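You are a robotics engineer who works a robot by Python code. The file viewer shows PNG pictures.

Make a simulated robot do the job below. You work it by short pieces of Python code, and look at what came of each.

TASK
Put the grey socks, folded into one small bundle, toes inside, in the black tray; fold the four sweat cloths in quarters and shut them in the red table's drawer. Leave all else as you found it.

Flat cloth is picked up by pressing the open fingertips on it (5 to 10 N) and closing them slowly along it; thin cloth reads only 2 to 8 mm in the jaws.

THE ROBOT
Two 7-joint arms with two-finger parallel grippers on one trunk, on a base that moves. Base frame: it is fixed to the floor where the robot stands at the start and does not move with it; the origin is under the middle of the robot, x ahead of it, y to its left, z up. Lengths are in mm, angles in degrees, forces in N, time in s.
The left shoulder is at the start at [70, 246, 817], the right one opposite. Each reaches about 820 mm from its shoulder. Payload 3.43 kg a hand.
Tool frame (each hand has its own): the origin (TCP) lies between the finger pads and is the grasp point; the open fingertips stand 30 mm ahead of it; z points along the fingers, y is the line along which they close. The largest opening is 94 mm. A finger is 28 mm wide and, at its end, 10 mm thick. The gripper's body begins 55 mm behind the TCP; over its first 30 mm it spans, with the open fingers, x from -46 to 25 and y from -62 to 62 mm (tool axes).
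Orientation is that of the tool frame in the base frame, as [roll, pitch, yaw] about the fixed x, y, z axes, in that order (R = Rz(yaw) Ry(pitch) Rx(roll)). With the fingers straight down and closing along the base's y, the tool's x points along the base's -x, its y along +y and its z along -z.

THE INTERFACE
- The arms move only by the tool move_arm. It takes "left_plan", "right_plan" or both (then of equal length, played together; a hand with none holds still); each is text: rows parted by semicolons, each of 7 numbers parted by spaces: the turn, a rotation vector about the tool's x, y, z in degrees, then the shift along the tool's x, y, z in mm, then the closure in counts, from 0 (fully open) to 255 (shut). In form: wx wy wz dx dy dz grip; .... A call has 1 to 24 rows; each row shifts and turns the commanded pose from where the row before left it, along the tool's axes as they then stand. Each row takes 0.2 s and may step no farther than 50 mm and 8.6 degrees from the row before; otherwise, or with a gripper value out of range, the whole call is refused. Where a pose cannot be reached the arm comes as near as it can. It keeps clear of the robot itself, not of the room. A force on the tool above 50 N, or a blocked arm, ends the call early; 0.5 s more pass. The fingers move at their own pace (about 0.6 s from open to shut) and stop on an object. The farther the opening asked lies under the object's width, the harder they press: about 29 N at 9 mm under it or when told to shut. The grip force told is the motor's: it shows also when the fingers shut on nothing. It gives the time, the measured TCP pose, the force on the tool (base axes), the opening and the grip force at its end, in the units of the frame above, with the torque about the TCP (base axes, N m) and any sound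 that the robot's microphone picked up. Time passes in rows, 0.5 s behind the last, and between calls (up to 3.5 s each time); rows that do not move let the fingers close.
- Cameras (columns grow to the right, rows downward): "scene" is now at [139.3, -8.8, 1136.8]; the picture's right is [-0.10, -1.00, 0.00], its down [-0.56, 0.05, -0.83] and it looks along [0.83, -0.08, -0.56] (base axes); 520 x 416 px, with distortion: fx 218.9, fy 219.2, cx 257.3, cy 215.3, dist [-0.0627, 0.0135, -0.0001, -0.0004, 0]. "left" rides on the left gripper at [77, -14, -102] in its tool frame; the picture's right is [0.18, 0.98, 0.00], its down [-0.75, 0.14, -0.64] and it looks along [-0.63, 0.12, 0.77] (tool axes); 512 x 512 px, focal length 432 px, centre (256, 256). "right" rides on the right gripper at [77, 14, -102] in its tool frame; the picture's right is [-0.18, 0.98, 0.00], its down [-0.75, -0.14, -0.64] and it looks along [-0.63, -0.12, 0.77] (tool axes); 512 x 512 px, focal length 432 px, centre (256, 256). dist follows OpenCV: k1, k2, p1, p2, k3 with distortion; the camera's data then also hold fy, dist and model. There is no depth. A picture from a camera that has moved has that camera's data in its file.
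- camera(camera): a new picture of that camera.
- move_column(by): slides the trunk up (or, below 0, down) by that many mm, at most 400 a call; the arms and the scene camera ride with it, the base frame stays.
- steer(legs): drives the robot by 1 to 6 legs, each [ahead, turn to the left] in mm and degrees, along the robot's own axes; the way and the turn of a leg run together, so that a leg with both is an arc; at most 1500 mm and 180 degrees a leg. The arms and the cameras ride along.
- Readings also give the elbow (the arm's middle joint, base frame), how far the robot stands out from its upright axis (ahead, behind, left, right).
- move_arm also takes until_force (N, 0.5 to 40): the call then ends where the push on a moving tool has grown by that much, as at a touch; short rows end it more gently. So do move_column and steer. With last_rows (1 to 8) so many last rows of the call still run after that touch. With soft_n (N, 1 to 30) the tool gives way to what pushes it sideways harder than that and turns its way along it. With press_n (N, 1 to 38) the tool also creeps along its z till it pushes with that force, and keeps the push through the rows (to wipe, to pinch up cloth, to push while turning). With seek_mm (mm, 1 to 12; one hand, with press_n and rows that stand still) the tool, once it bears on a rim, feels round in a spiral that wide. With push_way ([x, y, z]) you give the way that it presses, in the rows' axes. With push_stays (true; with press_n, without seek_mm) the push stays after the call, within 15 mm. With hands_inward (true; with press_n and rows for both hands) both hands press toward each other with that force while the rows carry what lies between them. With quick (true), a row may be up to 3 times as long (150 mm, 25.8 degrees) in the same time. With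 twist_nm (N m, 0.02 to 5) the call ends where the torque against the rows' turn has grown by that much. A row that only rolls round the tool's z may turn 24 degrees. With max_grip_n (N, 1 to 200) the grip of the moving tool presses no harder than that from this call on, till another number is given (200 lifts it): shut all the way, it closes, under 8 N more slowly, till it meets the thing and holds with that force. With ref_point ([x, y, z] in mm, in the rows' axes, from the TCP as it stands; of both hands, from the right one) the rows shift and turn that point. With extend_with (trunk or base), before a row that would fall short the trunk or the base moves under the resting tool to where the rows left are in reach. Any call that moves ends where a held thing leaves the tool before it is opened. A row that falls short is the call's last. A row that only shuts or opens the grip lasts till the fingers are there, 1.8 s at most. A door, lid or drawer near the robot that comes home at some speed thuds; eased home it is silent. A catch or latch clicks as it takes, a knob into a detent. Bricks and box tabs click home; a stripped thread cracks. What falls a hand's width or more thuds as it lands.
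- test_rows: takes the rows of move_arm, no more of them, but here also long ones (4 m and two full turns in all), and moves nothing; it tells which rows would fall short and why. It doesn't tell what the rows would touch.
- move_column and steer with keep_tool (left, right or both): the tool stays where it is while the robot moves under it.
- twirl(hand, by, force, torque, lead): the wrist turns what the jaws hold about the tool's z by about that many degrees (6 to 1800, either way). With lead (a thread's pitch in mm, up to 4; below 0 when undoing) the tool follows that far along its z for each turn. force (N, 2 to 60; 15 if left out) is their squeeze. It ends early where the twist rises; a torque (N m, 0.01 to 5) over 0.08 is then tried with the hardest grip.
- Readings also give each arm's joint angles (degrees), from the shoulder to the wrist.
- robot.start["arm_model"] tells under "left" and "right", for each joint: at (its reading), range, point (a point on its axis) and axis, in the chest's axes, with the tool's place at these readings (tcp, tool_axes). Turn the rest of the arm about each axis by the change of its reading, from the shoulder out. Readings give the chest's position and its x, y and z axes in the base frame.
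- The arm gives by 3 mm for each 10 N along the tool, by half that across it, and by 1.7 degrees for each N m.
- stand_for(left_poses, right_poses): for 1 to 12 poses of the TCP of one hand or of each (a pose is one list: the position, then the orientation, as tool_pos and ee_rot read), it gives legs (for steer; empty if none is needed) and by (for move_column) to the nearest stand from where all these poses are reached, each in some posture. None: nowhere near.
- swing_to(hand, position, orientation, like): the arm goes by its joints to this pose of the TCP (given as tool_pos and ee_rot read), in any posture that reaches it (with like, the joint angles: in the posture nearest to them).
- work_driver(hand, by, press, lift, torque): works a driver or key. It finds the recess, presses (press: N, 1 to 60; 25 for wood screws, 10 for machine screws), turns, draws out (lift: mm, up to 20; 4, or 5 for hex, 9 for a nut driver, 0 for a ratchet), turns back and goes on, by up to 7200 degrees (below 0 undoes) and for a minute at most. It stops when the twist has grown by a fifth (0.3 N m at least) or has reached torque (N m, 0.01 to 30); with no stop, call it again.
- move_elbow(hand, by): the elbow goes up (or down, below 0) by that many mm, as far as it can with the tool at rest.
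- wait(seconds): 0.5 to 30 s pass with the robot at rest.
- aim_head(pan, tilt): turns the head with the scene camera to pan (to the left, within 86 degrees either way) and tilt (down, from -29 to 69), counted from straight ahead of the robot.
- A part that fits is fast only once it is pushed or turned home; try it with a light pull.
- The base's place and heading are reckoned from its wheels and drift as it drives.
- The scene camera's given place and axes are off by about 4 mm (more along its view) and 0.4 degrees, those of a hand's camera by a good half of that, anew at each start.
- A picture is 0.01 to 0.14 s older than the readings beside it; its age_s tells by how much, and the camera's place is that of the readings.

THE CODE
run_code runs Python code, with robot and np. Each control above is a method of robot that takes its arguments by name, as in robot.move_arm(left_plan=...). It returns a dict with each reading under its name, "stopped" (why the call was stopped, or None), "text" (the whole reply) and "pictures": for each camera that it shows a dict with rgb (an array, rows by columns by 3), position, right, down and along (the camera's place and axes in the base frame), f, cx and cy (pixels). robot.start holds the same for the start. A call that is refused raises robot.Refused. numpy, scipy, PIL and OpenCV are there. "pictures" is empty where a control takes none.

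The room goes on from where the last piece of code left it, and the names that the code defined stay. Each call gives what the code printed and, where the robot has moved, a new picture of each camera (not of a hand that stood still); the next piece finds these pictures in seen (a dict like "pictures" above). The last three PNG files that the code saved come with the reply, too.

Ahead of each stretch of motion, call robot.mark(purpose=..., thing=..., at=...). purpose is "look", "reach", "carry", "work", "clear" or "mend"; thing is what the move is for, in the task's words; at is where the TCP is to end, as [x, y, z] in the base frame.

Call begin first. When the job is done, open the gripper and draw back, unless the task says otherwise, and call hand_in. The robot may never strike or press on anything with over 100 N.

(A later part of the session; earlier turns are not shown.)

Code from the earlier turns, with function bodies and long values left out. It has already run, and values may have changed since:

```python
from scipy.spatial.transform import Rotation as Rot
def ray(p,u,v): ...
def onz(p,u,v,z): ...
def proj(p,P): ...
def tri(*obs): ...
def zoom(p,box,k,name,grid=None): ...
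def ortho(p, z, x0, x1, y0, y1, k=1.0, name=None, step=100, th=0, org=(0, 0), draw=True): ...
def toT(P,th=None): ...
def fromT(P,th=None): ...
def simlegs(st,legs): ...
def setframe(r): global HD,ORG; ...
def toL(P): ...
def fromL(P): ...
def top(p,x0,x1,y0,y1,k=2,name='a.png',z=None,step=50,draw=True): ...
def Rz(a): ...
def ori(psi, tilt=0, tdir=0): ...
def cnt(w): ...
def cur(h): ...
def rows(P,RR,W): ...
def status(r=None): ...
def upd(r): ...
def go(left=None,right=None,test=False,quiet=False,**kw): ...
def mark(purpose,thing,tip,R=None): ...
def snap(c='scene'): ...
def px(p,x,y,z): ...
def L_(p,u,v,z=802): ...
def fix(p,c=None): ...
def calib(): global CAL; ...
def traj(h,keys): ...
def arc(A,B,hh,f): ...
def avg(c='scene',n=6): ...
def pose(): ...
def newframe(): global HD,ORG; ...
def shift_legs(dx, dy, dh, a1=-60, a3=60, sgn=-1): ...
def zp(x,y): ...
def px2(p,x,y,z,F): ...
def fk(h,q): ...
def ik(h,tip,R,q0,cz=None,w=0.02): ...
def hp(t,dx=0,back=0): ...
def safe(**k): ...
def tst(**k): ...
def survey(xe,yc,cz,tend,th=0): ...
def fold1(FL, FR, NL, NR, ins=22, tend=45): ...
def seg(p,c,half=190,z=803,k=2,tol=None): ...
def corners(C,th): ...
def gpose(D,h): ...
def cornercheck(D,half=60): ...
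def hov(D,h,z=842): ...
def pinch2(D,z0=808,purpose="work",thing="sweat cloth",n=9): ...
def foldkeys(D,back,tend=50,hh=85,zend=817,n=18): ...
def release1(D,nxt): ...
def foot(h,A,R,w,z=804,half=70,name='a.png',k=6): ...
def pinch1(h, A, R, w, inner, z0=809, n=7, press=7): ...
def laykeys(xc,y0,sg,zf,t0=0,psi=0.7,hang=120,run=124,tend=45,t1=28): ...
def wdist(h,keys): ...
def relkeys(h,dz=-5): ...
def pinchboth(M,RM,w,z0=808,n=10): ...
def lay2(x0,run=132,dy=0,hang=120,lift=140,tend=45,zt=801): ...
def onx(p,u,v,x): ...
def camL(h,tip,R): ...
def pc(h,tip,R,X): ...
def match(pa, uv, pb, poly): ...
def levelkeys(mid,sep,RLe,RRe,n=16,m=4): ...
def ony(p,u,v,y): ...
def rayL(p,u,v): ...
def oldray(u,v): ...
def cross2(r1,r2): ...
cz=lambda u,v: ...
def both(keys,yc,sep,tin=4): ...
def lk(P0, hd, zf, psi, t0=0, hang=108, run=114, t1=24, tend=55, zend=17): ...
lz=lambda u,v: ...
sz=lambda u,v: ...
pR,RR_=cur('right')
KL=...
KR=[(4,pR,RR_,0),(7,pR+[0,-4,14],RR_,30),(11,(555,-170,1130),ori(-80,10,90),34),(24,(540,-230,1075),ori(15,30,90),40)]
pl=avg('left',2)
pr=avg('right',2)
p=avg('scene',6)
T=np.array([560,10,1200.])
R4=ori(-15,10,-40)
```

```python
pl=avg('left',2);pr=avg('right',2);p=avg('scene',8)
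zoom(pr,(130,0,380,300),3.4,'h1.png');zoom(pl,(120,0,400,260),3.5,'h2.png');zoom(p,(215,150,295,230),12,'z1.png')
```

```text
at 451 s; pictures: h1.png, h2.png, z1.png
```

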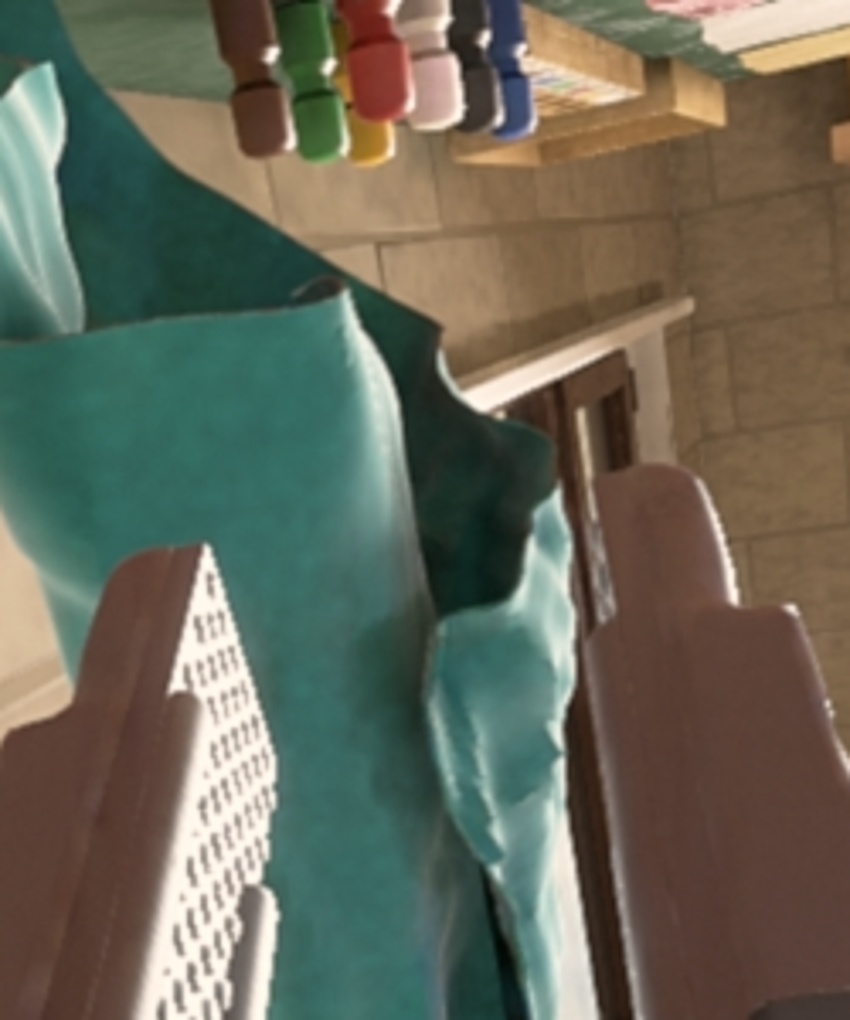

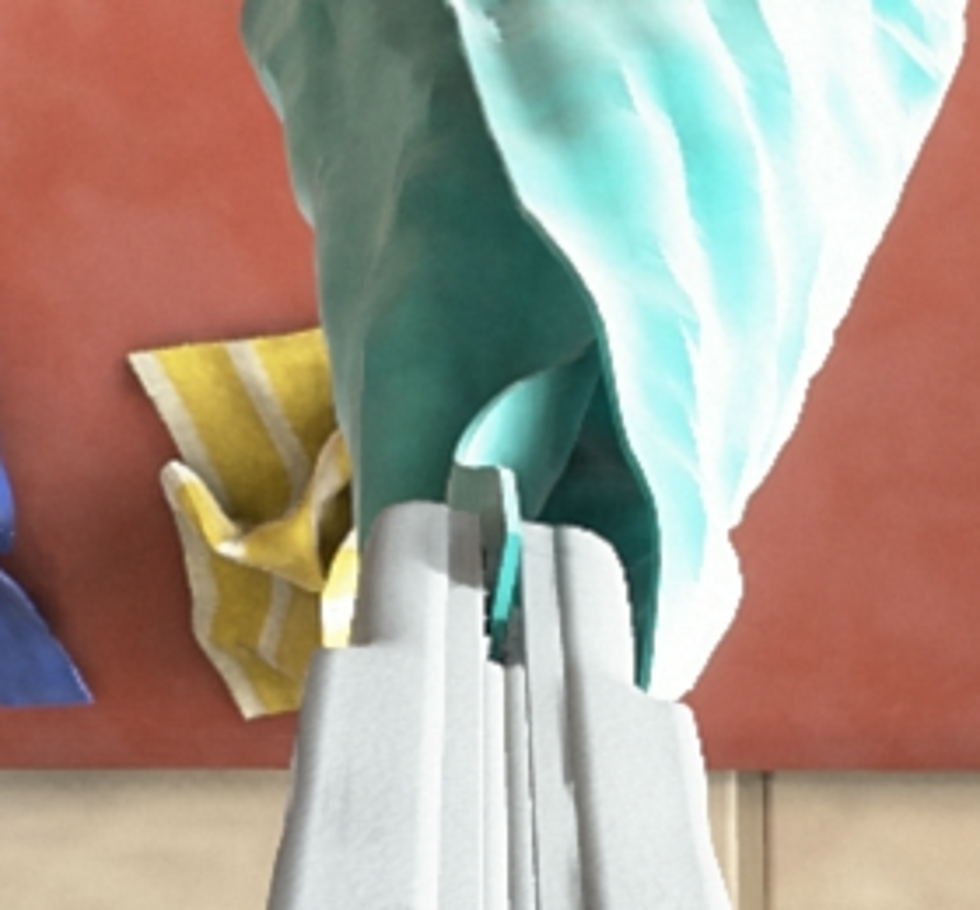

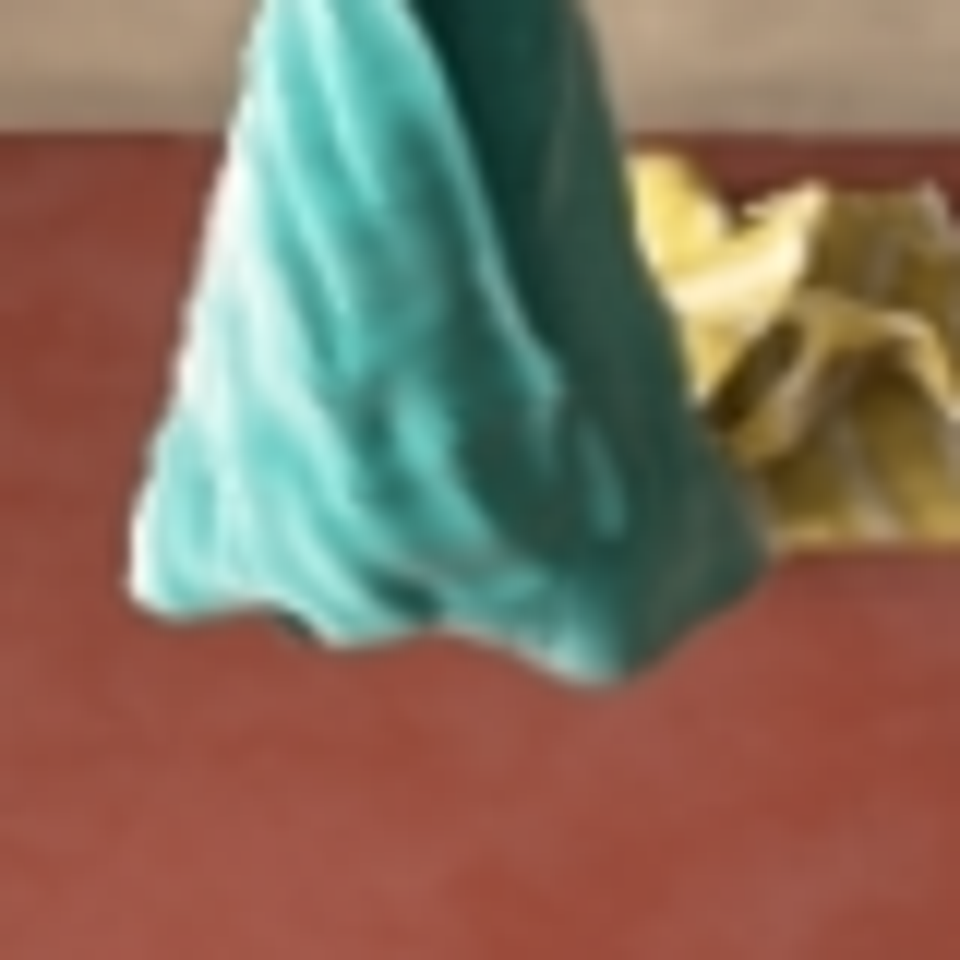

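```python
rz=lambda u,v:(130+u/3.4-.5,v/3.4-.5);sz=lambda u,v:(215+u/12-.5,150+v/12-.5);lz=lambda u,v:(120+u/3.5-.5,v/3.5-.5)
ES=[sz(*a) for a in [(412,0),(455,110),(480,230),(520,330),(560,390),(590,430),(612,490),(618,540),(600,580),(590,680)]]
for a in [(440,622),(430,700),(450,800),(490,865),(515,940),(530,1015)]: print('R',a,match(pr,rz(*a),p,ES))
for a in [(650,600),(640,450),(600,310),(520,200),(485,100),(455,10)]: print('L',a,match(pl,lz(*a),p,ES))
EB=[sz(*a) for a in [(618,540),(610,620),(585,682),(520,655),(440,628),(340,645)]]
for a in [(470,608),(510,598),(525,550),(555,490)]: print('low edge',a,match(pr,rz(*a),p,EB))
X,e=tri((pr,*rz(345,290)),(p,*sz(620,682)));print('roll bottom',toL(X).round(),e)
```

```text
R (440, 622) (array([ 535.5,  -30.3, 1008.6]), 0.0, array([265.7, 195.1]))
R (430, 700) (array([ 540.2,  -29.1, 1022.2]), 0.0, array([265.5, 190.3]))
R (450, 800) (array([ 543.4,  -19.7, 1044.2]), 0.0, array([262.3, 183.5]))
R (490, 865) (array([ 540.4,  -12.2, 1060.6]), 0.0, array([259.6, 179.6]))
R (515, 940) (array([ 541. ,   -3.6, 1081. ]), 0.1, array([256.3, 173.3]))
R (530, 1015) (array([ 542.2,    2. , 1101.1]), 0.1, array([254.1, 166.6]))
L (650, 600) (array([ 645.6,   21.5, 1075.8]), 3.2, array([248.8, 149.5]))
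L (640, 450) (array([ 587.8,   20.1, 1116.7]), 4.3, array([248.8, 149.5]))
L (600, 310) (array([ 553.3,   17.4, 1141.3]), 3.0, array([248.8, 149.5]))
L (520, 200) (array([ 533.6,   13. , 1154.3]), 0.0, array([249.1, 150.1]))
L (485, 100) (array([ 524.1,    9.8, 1152.1]), 0.0, array([250.4, 153.6]))
L (455, 10) (array([ 515.6,    7.4, 1151.8]), 0.0, array([251.4, 156.1]))
low edge (470, 608) (array([ 529.9,  -30.3, 1006.9]), 0.0, array([265.7, 197. ]))
low edge (510, 598) (array([ 523.1,  -29.6, 1006.1]), 0.0, array([265.5, 199.1]))
low edge (525, 550) (array([519.5, -28.6, 998.8]), 0.1, array([265. , 201.9]))
low edge (555, 490) (array([514.2, -25.1, 990.6]), 0.1, array([263.7, 205.3]))
roll bottom [540. -34. 955.] [0.3, 0.3]
at 451 s; pictures: none, as the robot has not moved
```

```python
Rg=ori(84,74,84)
A=np.array([532,21,1098.])
mark('mend','sweat cloth (teal), second corner',(520,-6,1012),Rg)
r=safe(right=[(7,A-62*Rg[:,2],Rg,30),(10,A-24*Rg[:,2],Rg,30),(11,None,None,30)])
pl=avg('left',2);pr=avg('right',2)
zoom(pr,(130,0,380,300),3.4,'h1.png');zoom(pl,(120,0,400,260),3.5,'h2.png')
```

```text
left tip [ 559.8   10.3 1200.1] z [0.13, -0.11, -0.98] y [0.26, 0.96, -0.07] F [-0.2 -0.7 -0.9] w 1.9 gf 18.3 q [150.8, -9.6, 25.7, 59.3, 27.1, -96.7, 41.2] elb [ 231.2  184.7 1385. ]
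right tip [ 529.1   -1.7 1104.7] z [0.1, 0.95, -0.28] y [-0.99, 0.11, -0.0] F [1.7 0.  0. ] w 30.5 gf 0.1 q [99.1, 51.0, 81.6, 102.6, -9.4, -40.6, -60.2] elb [ 273.2 -453.  1178. ]
t 453.8 stopped None chest [   0.1   -0.4 1150.3]
TEXT ["right joints allow a turn about the tool's z of: [280.0, -150.0]"]
at 454 s; pictures: scene, right, h1.png, h2.png
```

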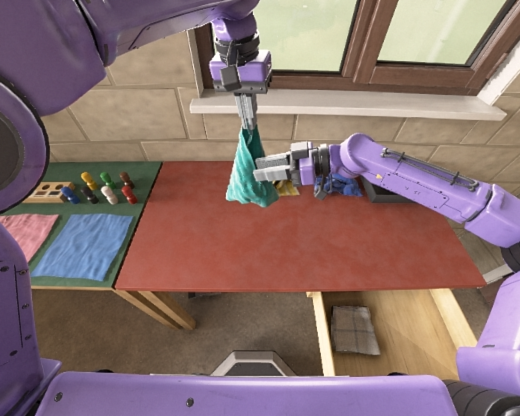

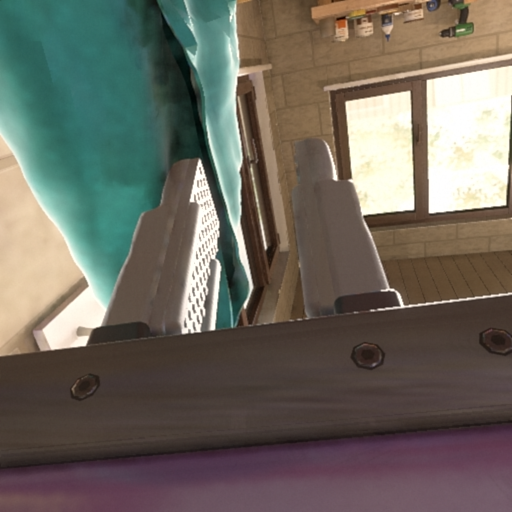

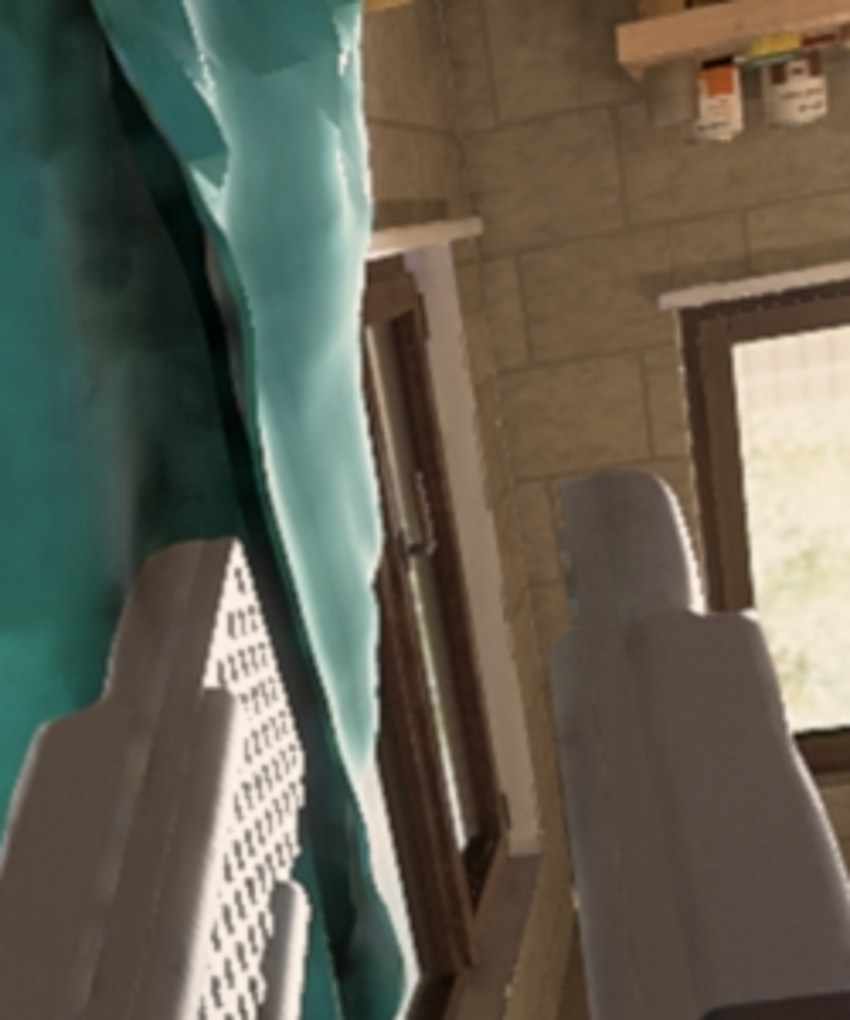

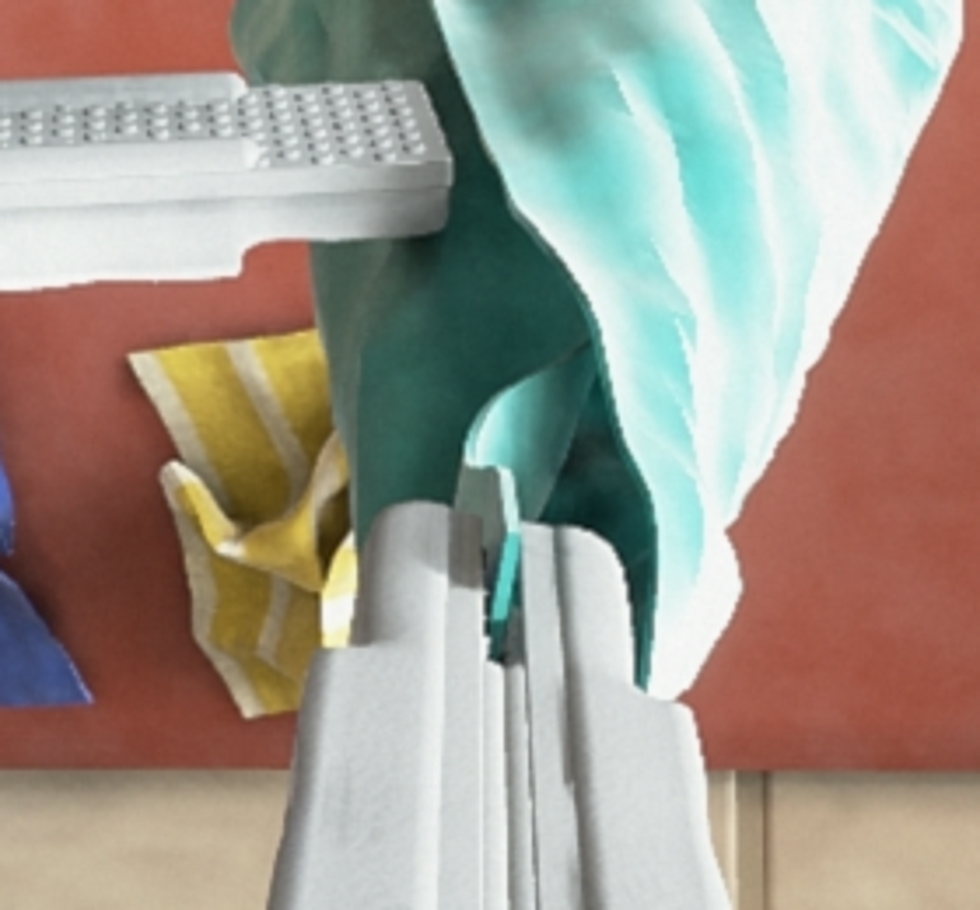

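```python
r=safe(right=[(4,(533,25,1098),Rg,30),(8,(525,12,1060),Rg,28),(12,(517,-6,1030),Rg,26),(13,None,None,26)])
pr=avg('right',2);p=avg('scene',6)
zoom(pr,(130,0,380,300),3.4,'h1.png');zoom(p,(215,150,295,230),12,'z1.png')
```

```text
left tip [ 559.8   10.2 1200.2] z [0.13, -0.11, -0.98] y [0.26, 0.96, -0.07] F [ 0.  -0.6 -1.2] w 1.9 gf 18.0 q [150.8, -9.6, 25.7, 59.3, 27.1, -96.7, 41.2] elb [ 231.2  184.7 1385. ]
right tip [ 517.    -5.7 1030. ] z [0.11, 0.96, -0.27] y [-0.99, 0.11, -0.0] F [ 1.5  0.9 -0.7] w 27.5 gf 0.1 q [88.6, 52.8, 81.9, 104.8, -9.7, -36.5, -71.7] elb [ 268.3 -459.1 1141. ]
t 456.7 stopped None chest [   0.1   -0.4 1150.3]
TEXT ["right joints allow a turn about the tool's z of: [290.0, -140.0]"]
at 457 s; pictures: scene, right, h1.png, z1.png
```

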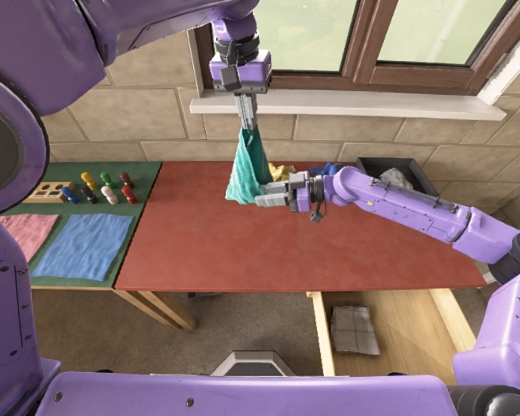

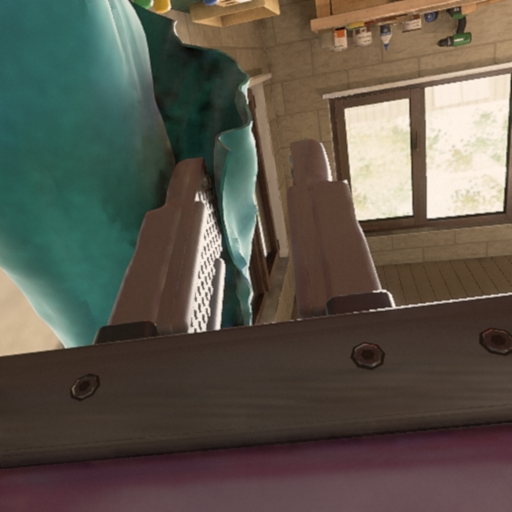

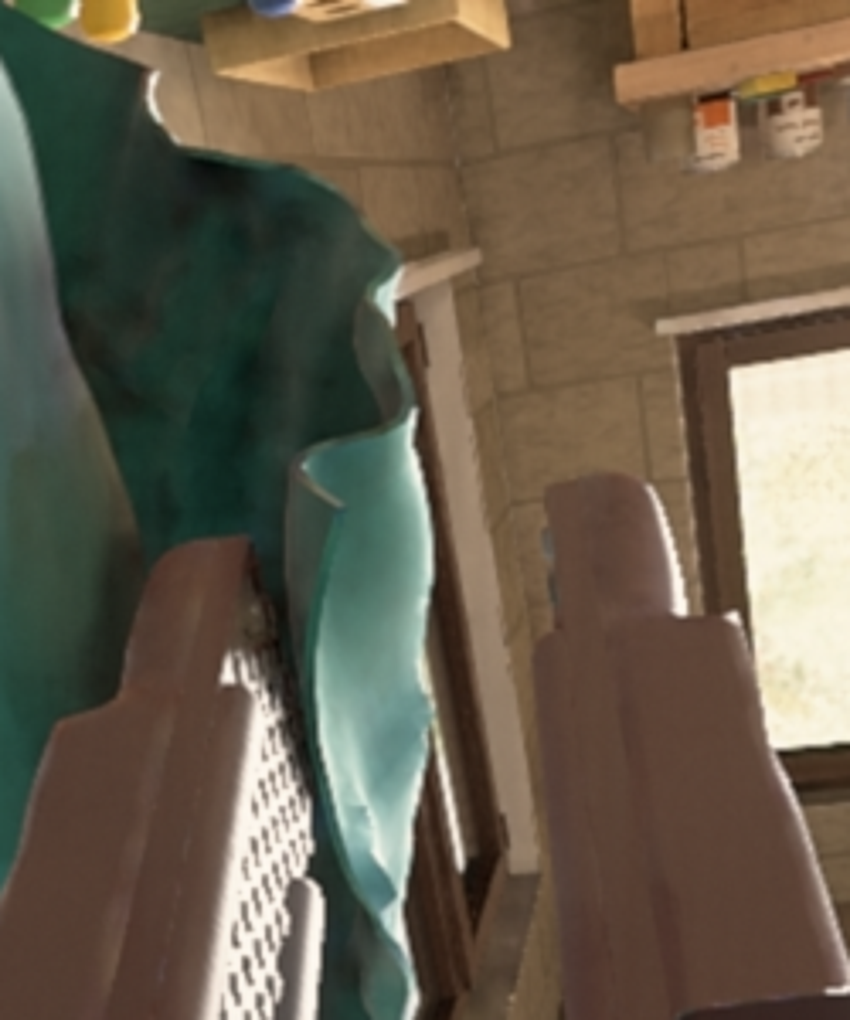

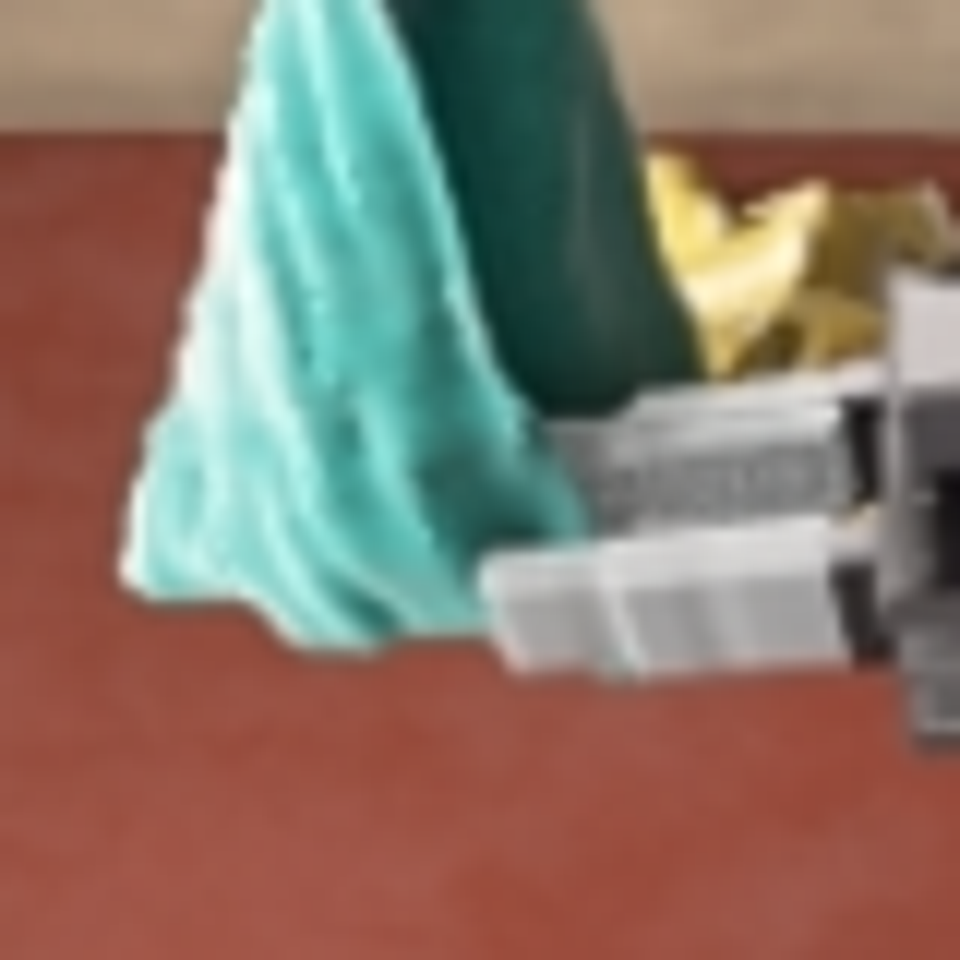

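```python
ES=[sz(*a) for a in [(470,300),(500,380),(545,440),(580,490),(590,540),(595,600)]]
tp,Rc=cur('right')
for a in [(343,505),(315,620),(320,760),(350,860),(385,920)]:
    X,e,q=match(pr,rz(*a),p,ES);print(a,X,e,((X-tp)@Rc).round())
for y in(-35,-25,-15): X=ony(pr,*rz(343,505),y);print(X,((X-tp)@Rc).round())
```

```text
(343, 505) [ 518.9  -24.9 1012.8] 0.0 [ 22.  -4. -13.]
(315, 620) [ 523.9  -23.7 1022.8] 0.0 [ 12.  -9. -15.]
(320, 760) [ 527.6  -19.4 1037.7] 0.0 [ -4. -12. -14.]
(350, 860) [ 529.7  -10.  1052.8] 0.0 [-21. -13.  -9.]
(385, 920) [ 528.6   -5.  1062.8] 0.0 [-32. -12.  -7.]
[ 516.4  -35.  1011.1] [ 26.  -3. -23.]
[ 518.9  -25.  1012.8] [ 22.  -4. -14.]
[ 521.5  -15.  1014.5] [17. -5. -4.]
at 457 s; pictures: none, as the robot has not moved
```

```python
G=tp+Rc@np.array([10,-2,11.])
r=safe(right=[(3,G,Rg,26),(7,G,Rg,0),(8,None,None,0)])
pr=avg('right',2);zoom(pr,(130,0,380,300),3.4,'h1.png')
```

```text
left tip [ 559.8   10.2 1200.1] z [0.13, -0.11, -0.98] y [0.26, 0.96, -0.07] F [ 0.  -0.7 -1.2] w 1.9 gf 18.1 q [150.9, -9.8, 25.4, 59.3, 27.5, -96.7, 41.0] elb [ 231.4  183.8 1385. ]
right tip [ 520.2    1.7 1017.4] z [0.09, 0.96, -0.28] y [-1.0, 0.1, 0.01] F [ 1.6  0.1 -0.6] w 1.9 gf 23.6 q [86.1, 50.8, 83.4, 102.8, -11.6, -37.0, -70.7] elb [ 275.2 -452.6 1133. ]
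t 466.3 stopped None chest [   0.1   -0.5 1150.2]
TEXT ["right joints allow a turn about the tool's z of: [290.0, -140.0]"]
at 466 s; pictures: scene, right, h1.png
```

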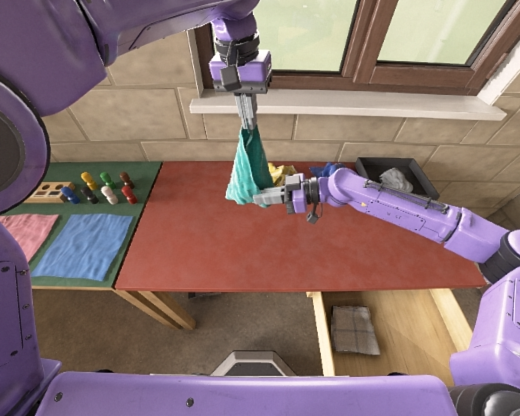

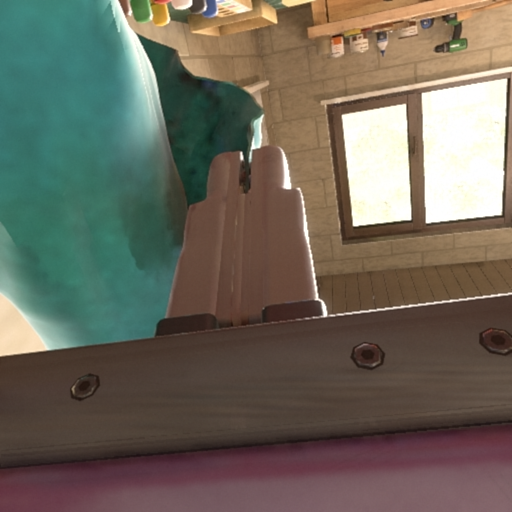

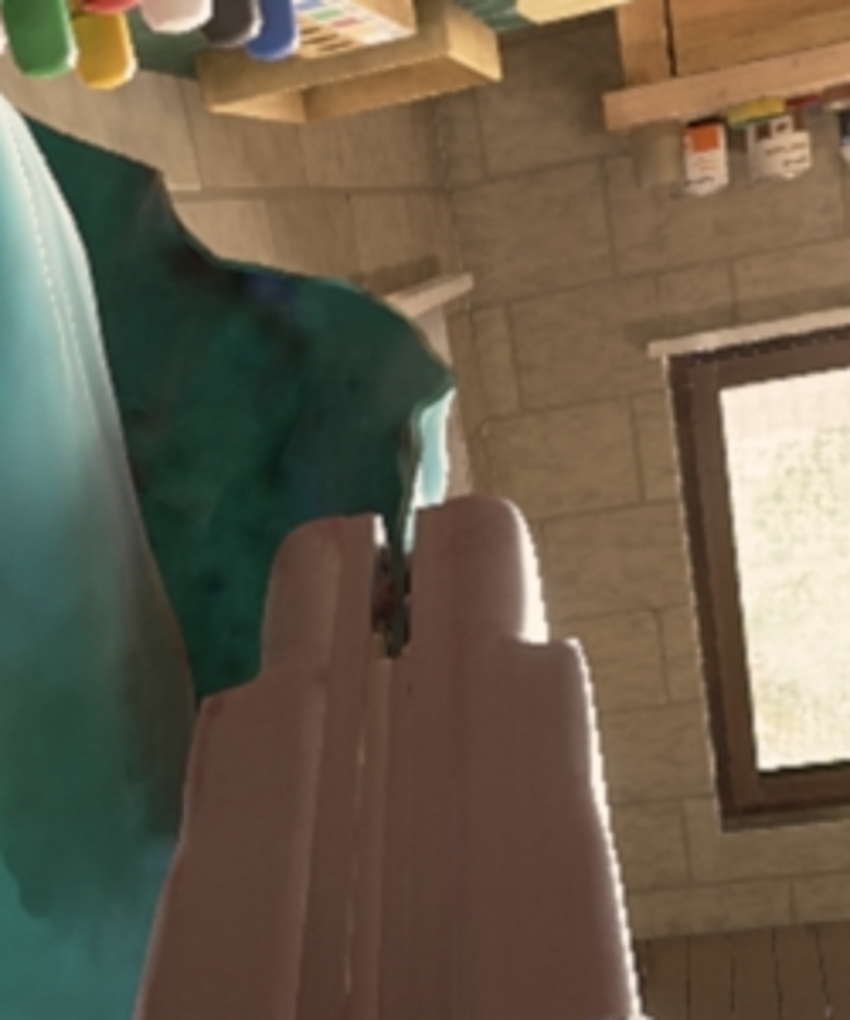

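```python
pL,RL=cur('left');pR,RR_=cur('right')
Rf=ori(180,42,-12)
sl=lambda A,B,t:Rot.from_rotvec(Rot.from_matrix(B@A.T).as_rotvec()*t).as_matrix()@A
print(np.degrees(np.linalg.norm(Rot.from_matrix(Rf@RR_.T).as_rotvec())))
KR=[(5,(515,-60,1060),sl(RR_,Rf,.22),0),(11,(525,-85,1150),sl(RR_,Rf,.52),0),(14,(532,-80,1180),sl(RR_,Rf,.66),0),(22,(550,-45,1208),Rf,0),(24,None,None,0)]
KL=[(5,(555,60,1185),sl(RL,ori(-60,22,-70),.4),0),(11,(545,120,1145),ori(-60,22,-70),0),(13,(543,128,1148),ori(-63,25,-70),28),(16,(530,180,1135),ori(-70,36,-75),36),(24,(485,140,1020),ori(-82,68,-82),40)]
t=go(left=KL,right=KR,test=True)
PL,_,_=traj('left',KL);PR,_,_=traj('right',KR);print(np.linalg.norm(PL-PR,axis=1).round())
```

```text
142.08259628142906
left max step [26.5  4.6]
right max step [18.5  7.1]
every row is in reach
[187. 180. 176. 175. 176. 178. 178. 179. 183. 190. 199. 206. 209. 212.
 227. 249. 258. 255. 252. 250. 251. 254. 260. 266. 272.]
at 466 s; pictures: scene
```

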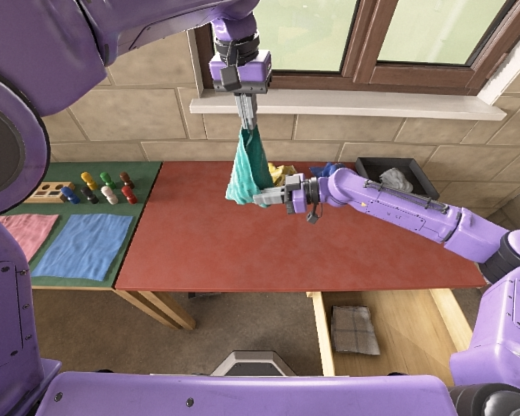

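```python
KL=[(5,(555,55,1185),sl(RL,ori(-15,18,-60),.4),0),(10,(546,100,1150),ori(-15,18,-60),0),(13,(543,118,1150),ori(-22,22,-65),30),(16,(530,175,1135),ori(-42,34,-72),36),(24,(485,140,1020),ori(-82,68,-82),40)]
mark('mend','sweat cloth (teal), first corner anew',(485,140,1020),ori(-82,68,-82))
r=safe(left=KL,right=KR)
```

```text
left tip [ 485.3  140.5 1020.4] z [0.13, -0.92, -0.37] y [0.99, 0.14, 0.0] F [-0.7  0.7 -1.7] w 39.4 gf 0.1 q [128.0, 67.7, 38.2, 111.6, 8.8, -49.4, -82.6] elb [ 184.6  506.8 1211. ]
right tip [ 549.9  -43.7 1208.1] z [0.66, -0.14, -0.74] y [-0.05, -0.99, 0.14] F [ 1.2 -1.7 -0.3] w 1.9 gf 23.0 q [135.6, 20.3, 76.5, 95.5, -57.2, -103.0, -76.0] elb [ 271.7 -319.9 1347. ]
t 471.7 stopped None chest [  -0.2   -0.2 1150.7]
TEXT ["left joints allow a turn about the tool's z of: [100.0, -290.0]", "right joints allow a turn about the tool's z of: [270.0, -120.0]"]
at 472 s; pictures: scene, right, left
```

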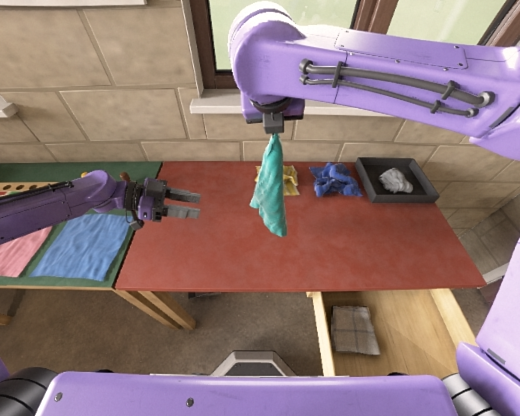

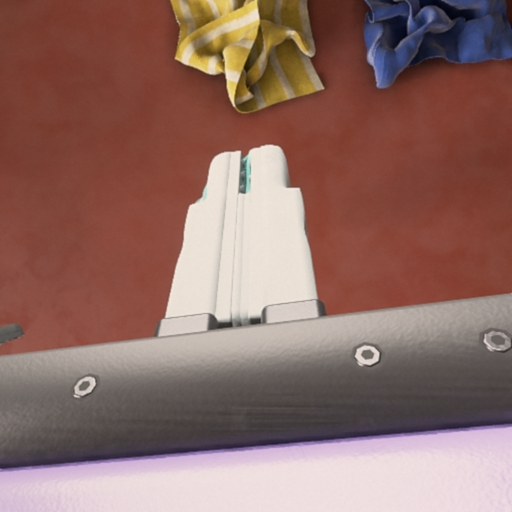

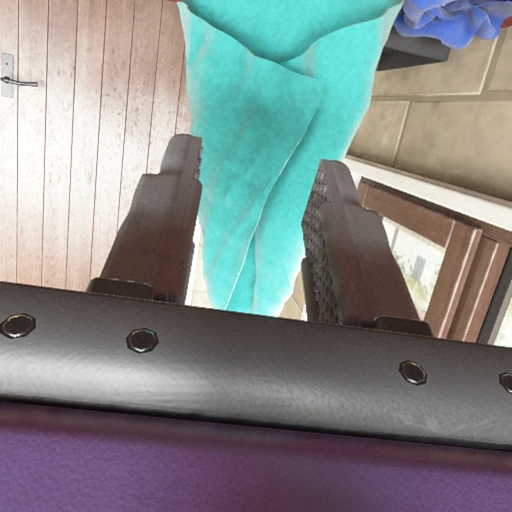

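```python
pl=avg('left',2);pr=avg('right',2);p=avg('scene',8)
zoom(pl,(110,0,420,320),3.2,'h1.png');zoom(pr,(100,0,400,260),3.2,'h2.png');zoom(p,(220,110,320,250),7,'z1.png')
```

```text
at 473 s; pictures: h1.png, h2.png, z1.png
```

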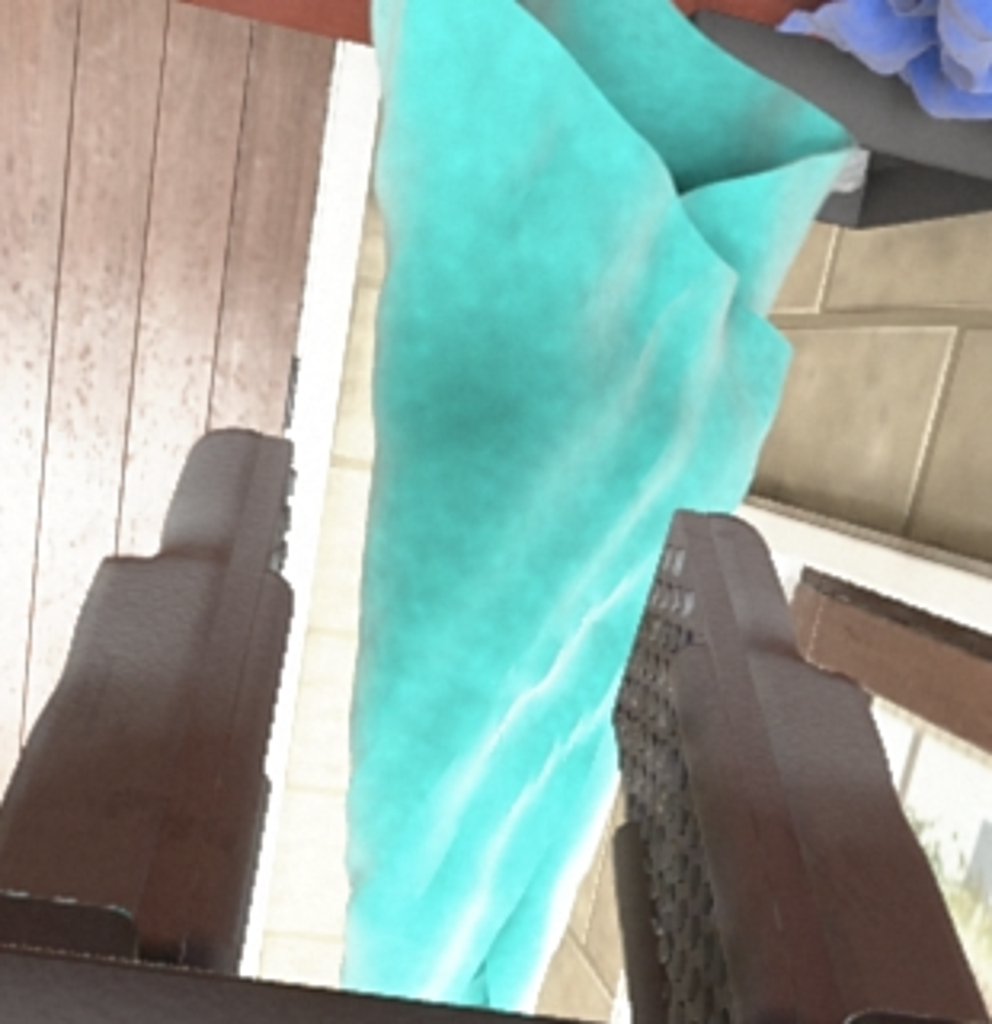

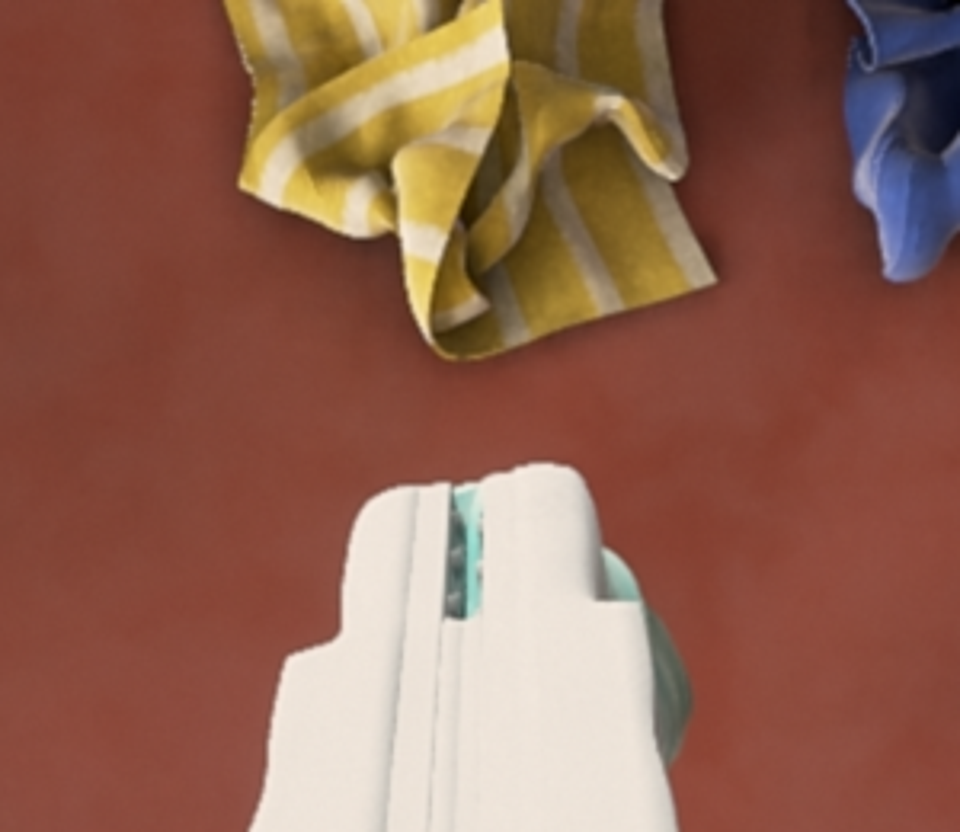

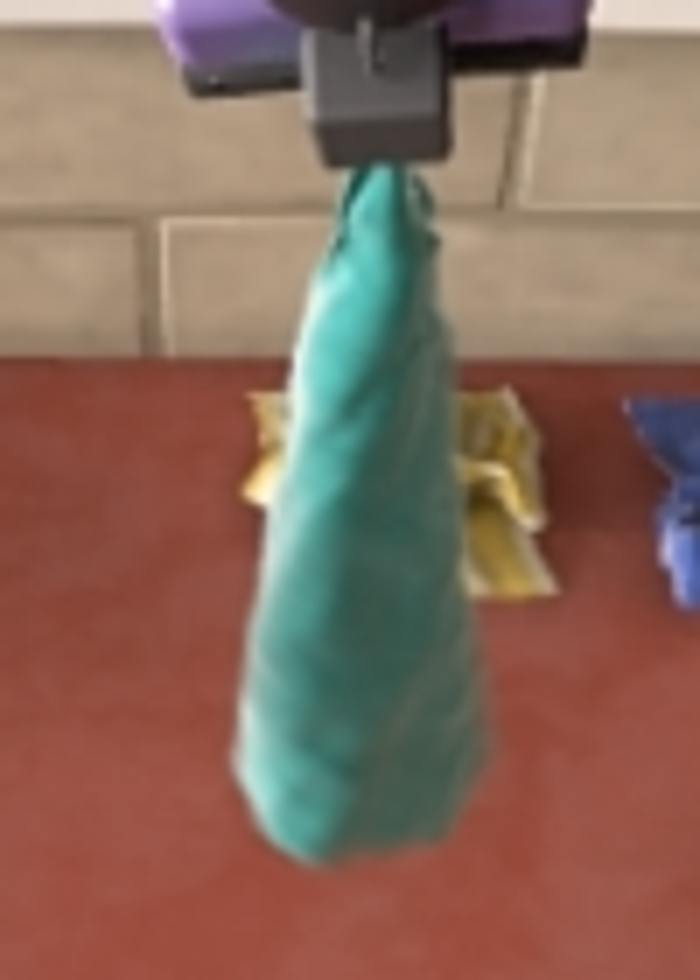

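```python
Rf2=ori(265,40,75)
KR=[(2,(550,-45,1208),sl(Rf,Rf2,.06),0),(13,(548,-45,1208),sl(Rf,Rf2,.94),0),(16,(548,-45,1208),Rf2,0),(20,None,None,0)]
KL=[(20,(487,115,1010),ori(-80,70,-80),34)]
r=safe(left=KL,right=KR)
```

```text
left tip [ 486.9  114.1 1008.8] z [0.15, -0.93, -0.34] y [0.99, 0.17, -0.01] F [-1.6  0.3 -1.4] w 33.5 gf 0.1 q [122.1, 65.3, 41.6, 113.0, 11.8, -42.6, -88.9] elb [ 199.1  500.4 1207. ]
right tip [ 547.9  -45.5 1208.2] z [0.17, 0.62, -0.77] y [0.99, -0.13, 0.11] F [ 0.6 -0.1 -0.6] w 1.9 gf 22.9 q [91.9, 32.0, 125.6, 85.5, -43.4, -107.9, -172.5] elb [ 327.3 -380.3 1178. ]
t 481.3 stopped None chest [   0.1   -0.3 1152. ]
TEXT ["left joints allow a turn about the tool's z of: [100.0, -290.0]", "right joints allow a turn about the tool's z of: [360.0, -10.0]"]
at 481 s; pictures: scene, right, left
```

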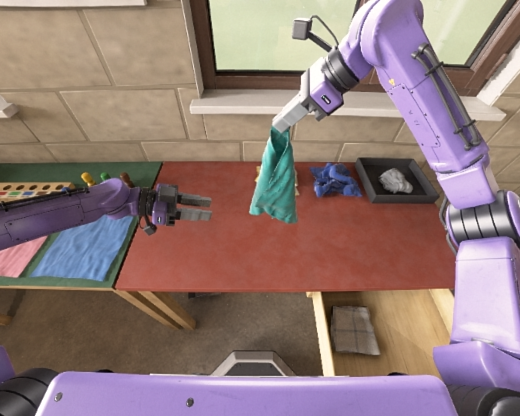

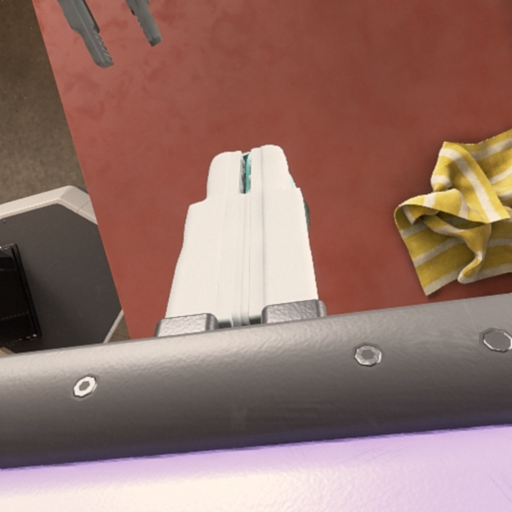

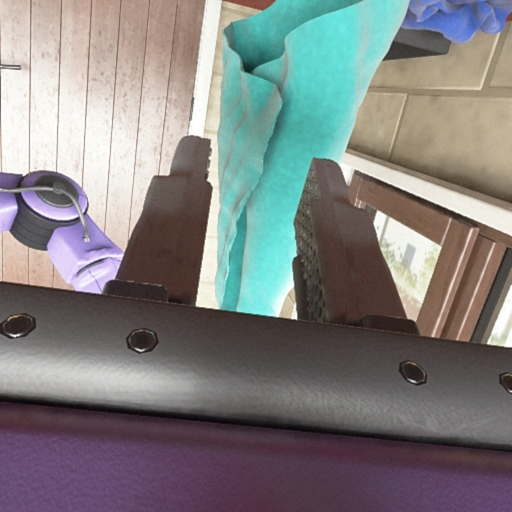

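```python
a=snap('left');p=avg('scene',8);pl=snap('left');print(np.abs(a['rgb'].astype(float)-pl['rgb'])[:300,150:380].mean())
zoom(pl,(110,0,420,320),3.2,'h1.png');zoom(p,(220,130,320,250),8,'z1.png')
```

```text
16.731555555555556
at 482 s; pictures: h1.png, z1.png
```

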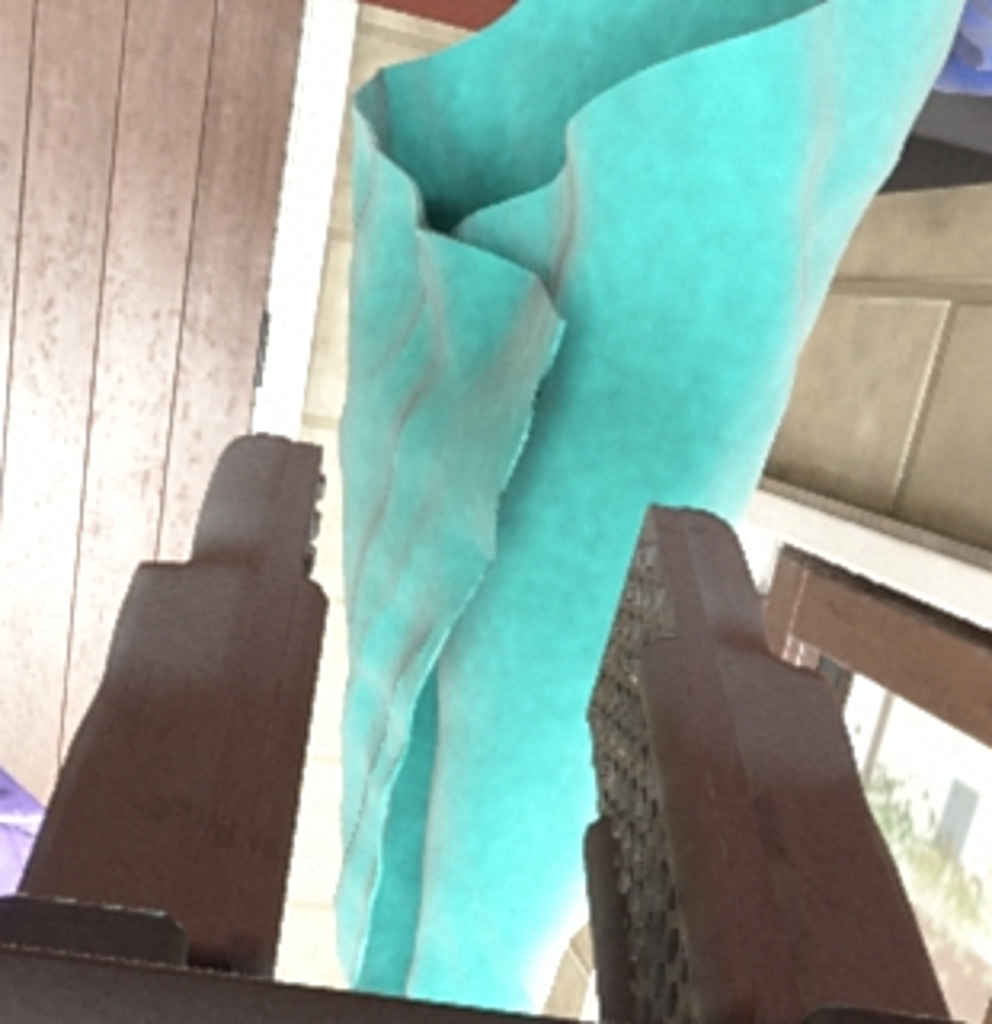

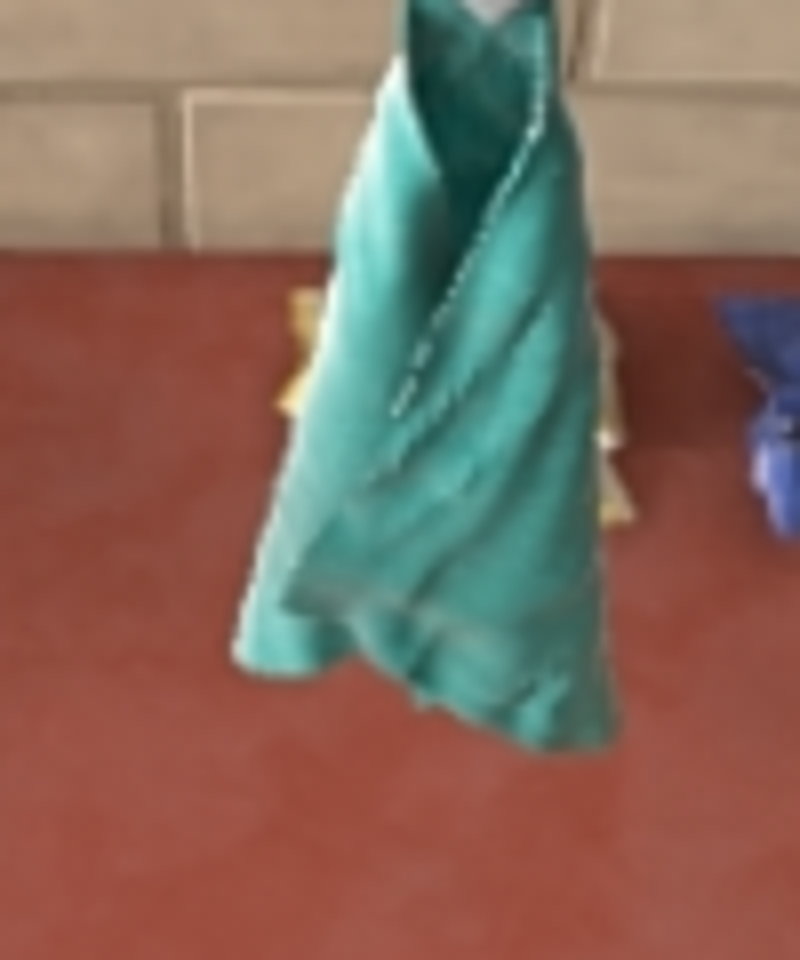

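```python
prev=snap('left')
for i in range(14):
    pl=snap('left');d=np.abs(prev['rgb'].astype(float)-pl['rgb'])[:300,150:380].mean();prev=pl;print(round(d,1),end=' ')
p=avg('scene',5);pl=snap('left')
zoom(pl,(180,0,380,320),3.2,'h1.png');zoom(p,(235,160,305,235),12,'z1.png')
```

```text
17.8 11.1 20.5 17.6 14.3 14.2 2.0 4.5 5.8 10.9 6.8 4.3 2.1 4.5
at 482 s; pictures: h1.png, z1.png
```

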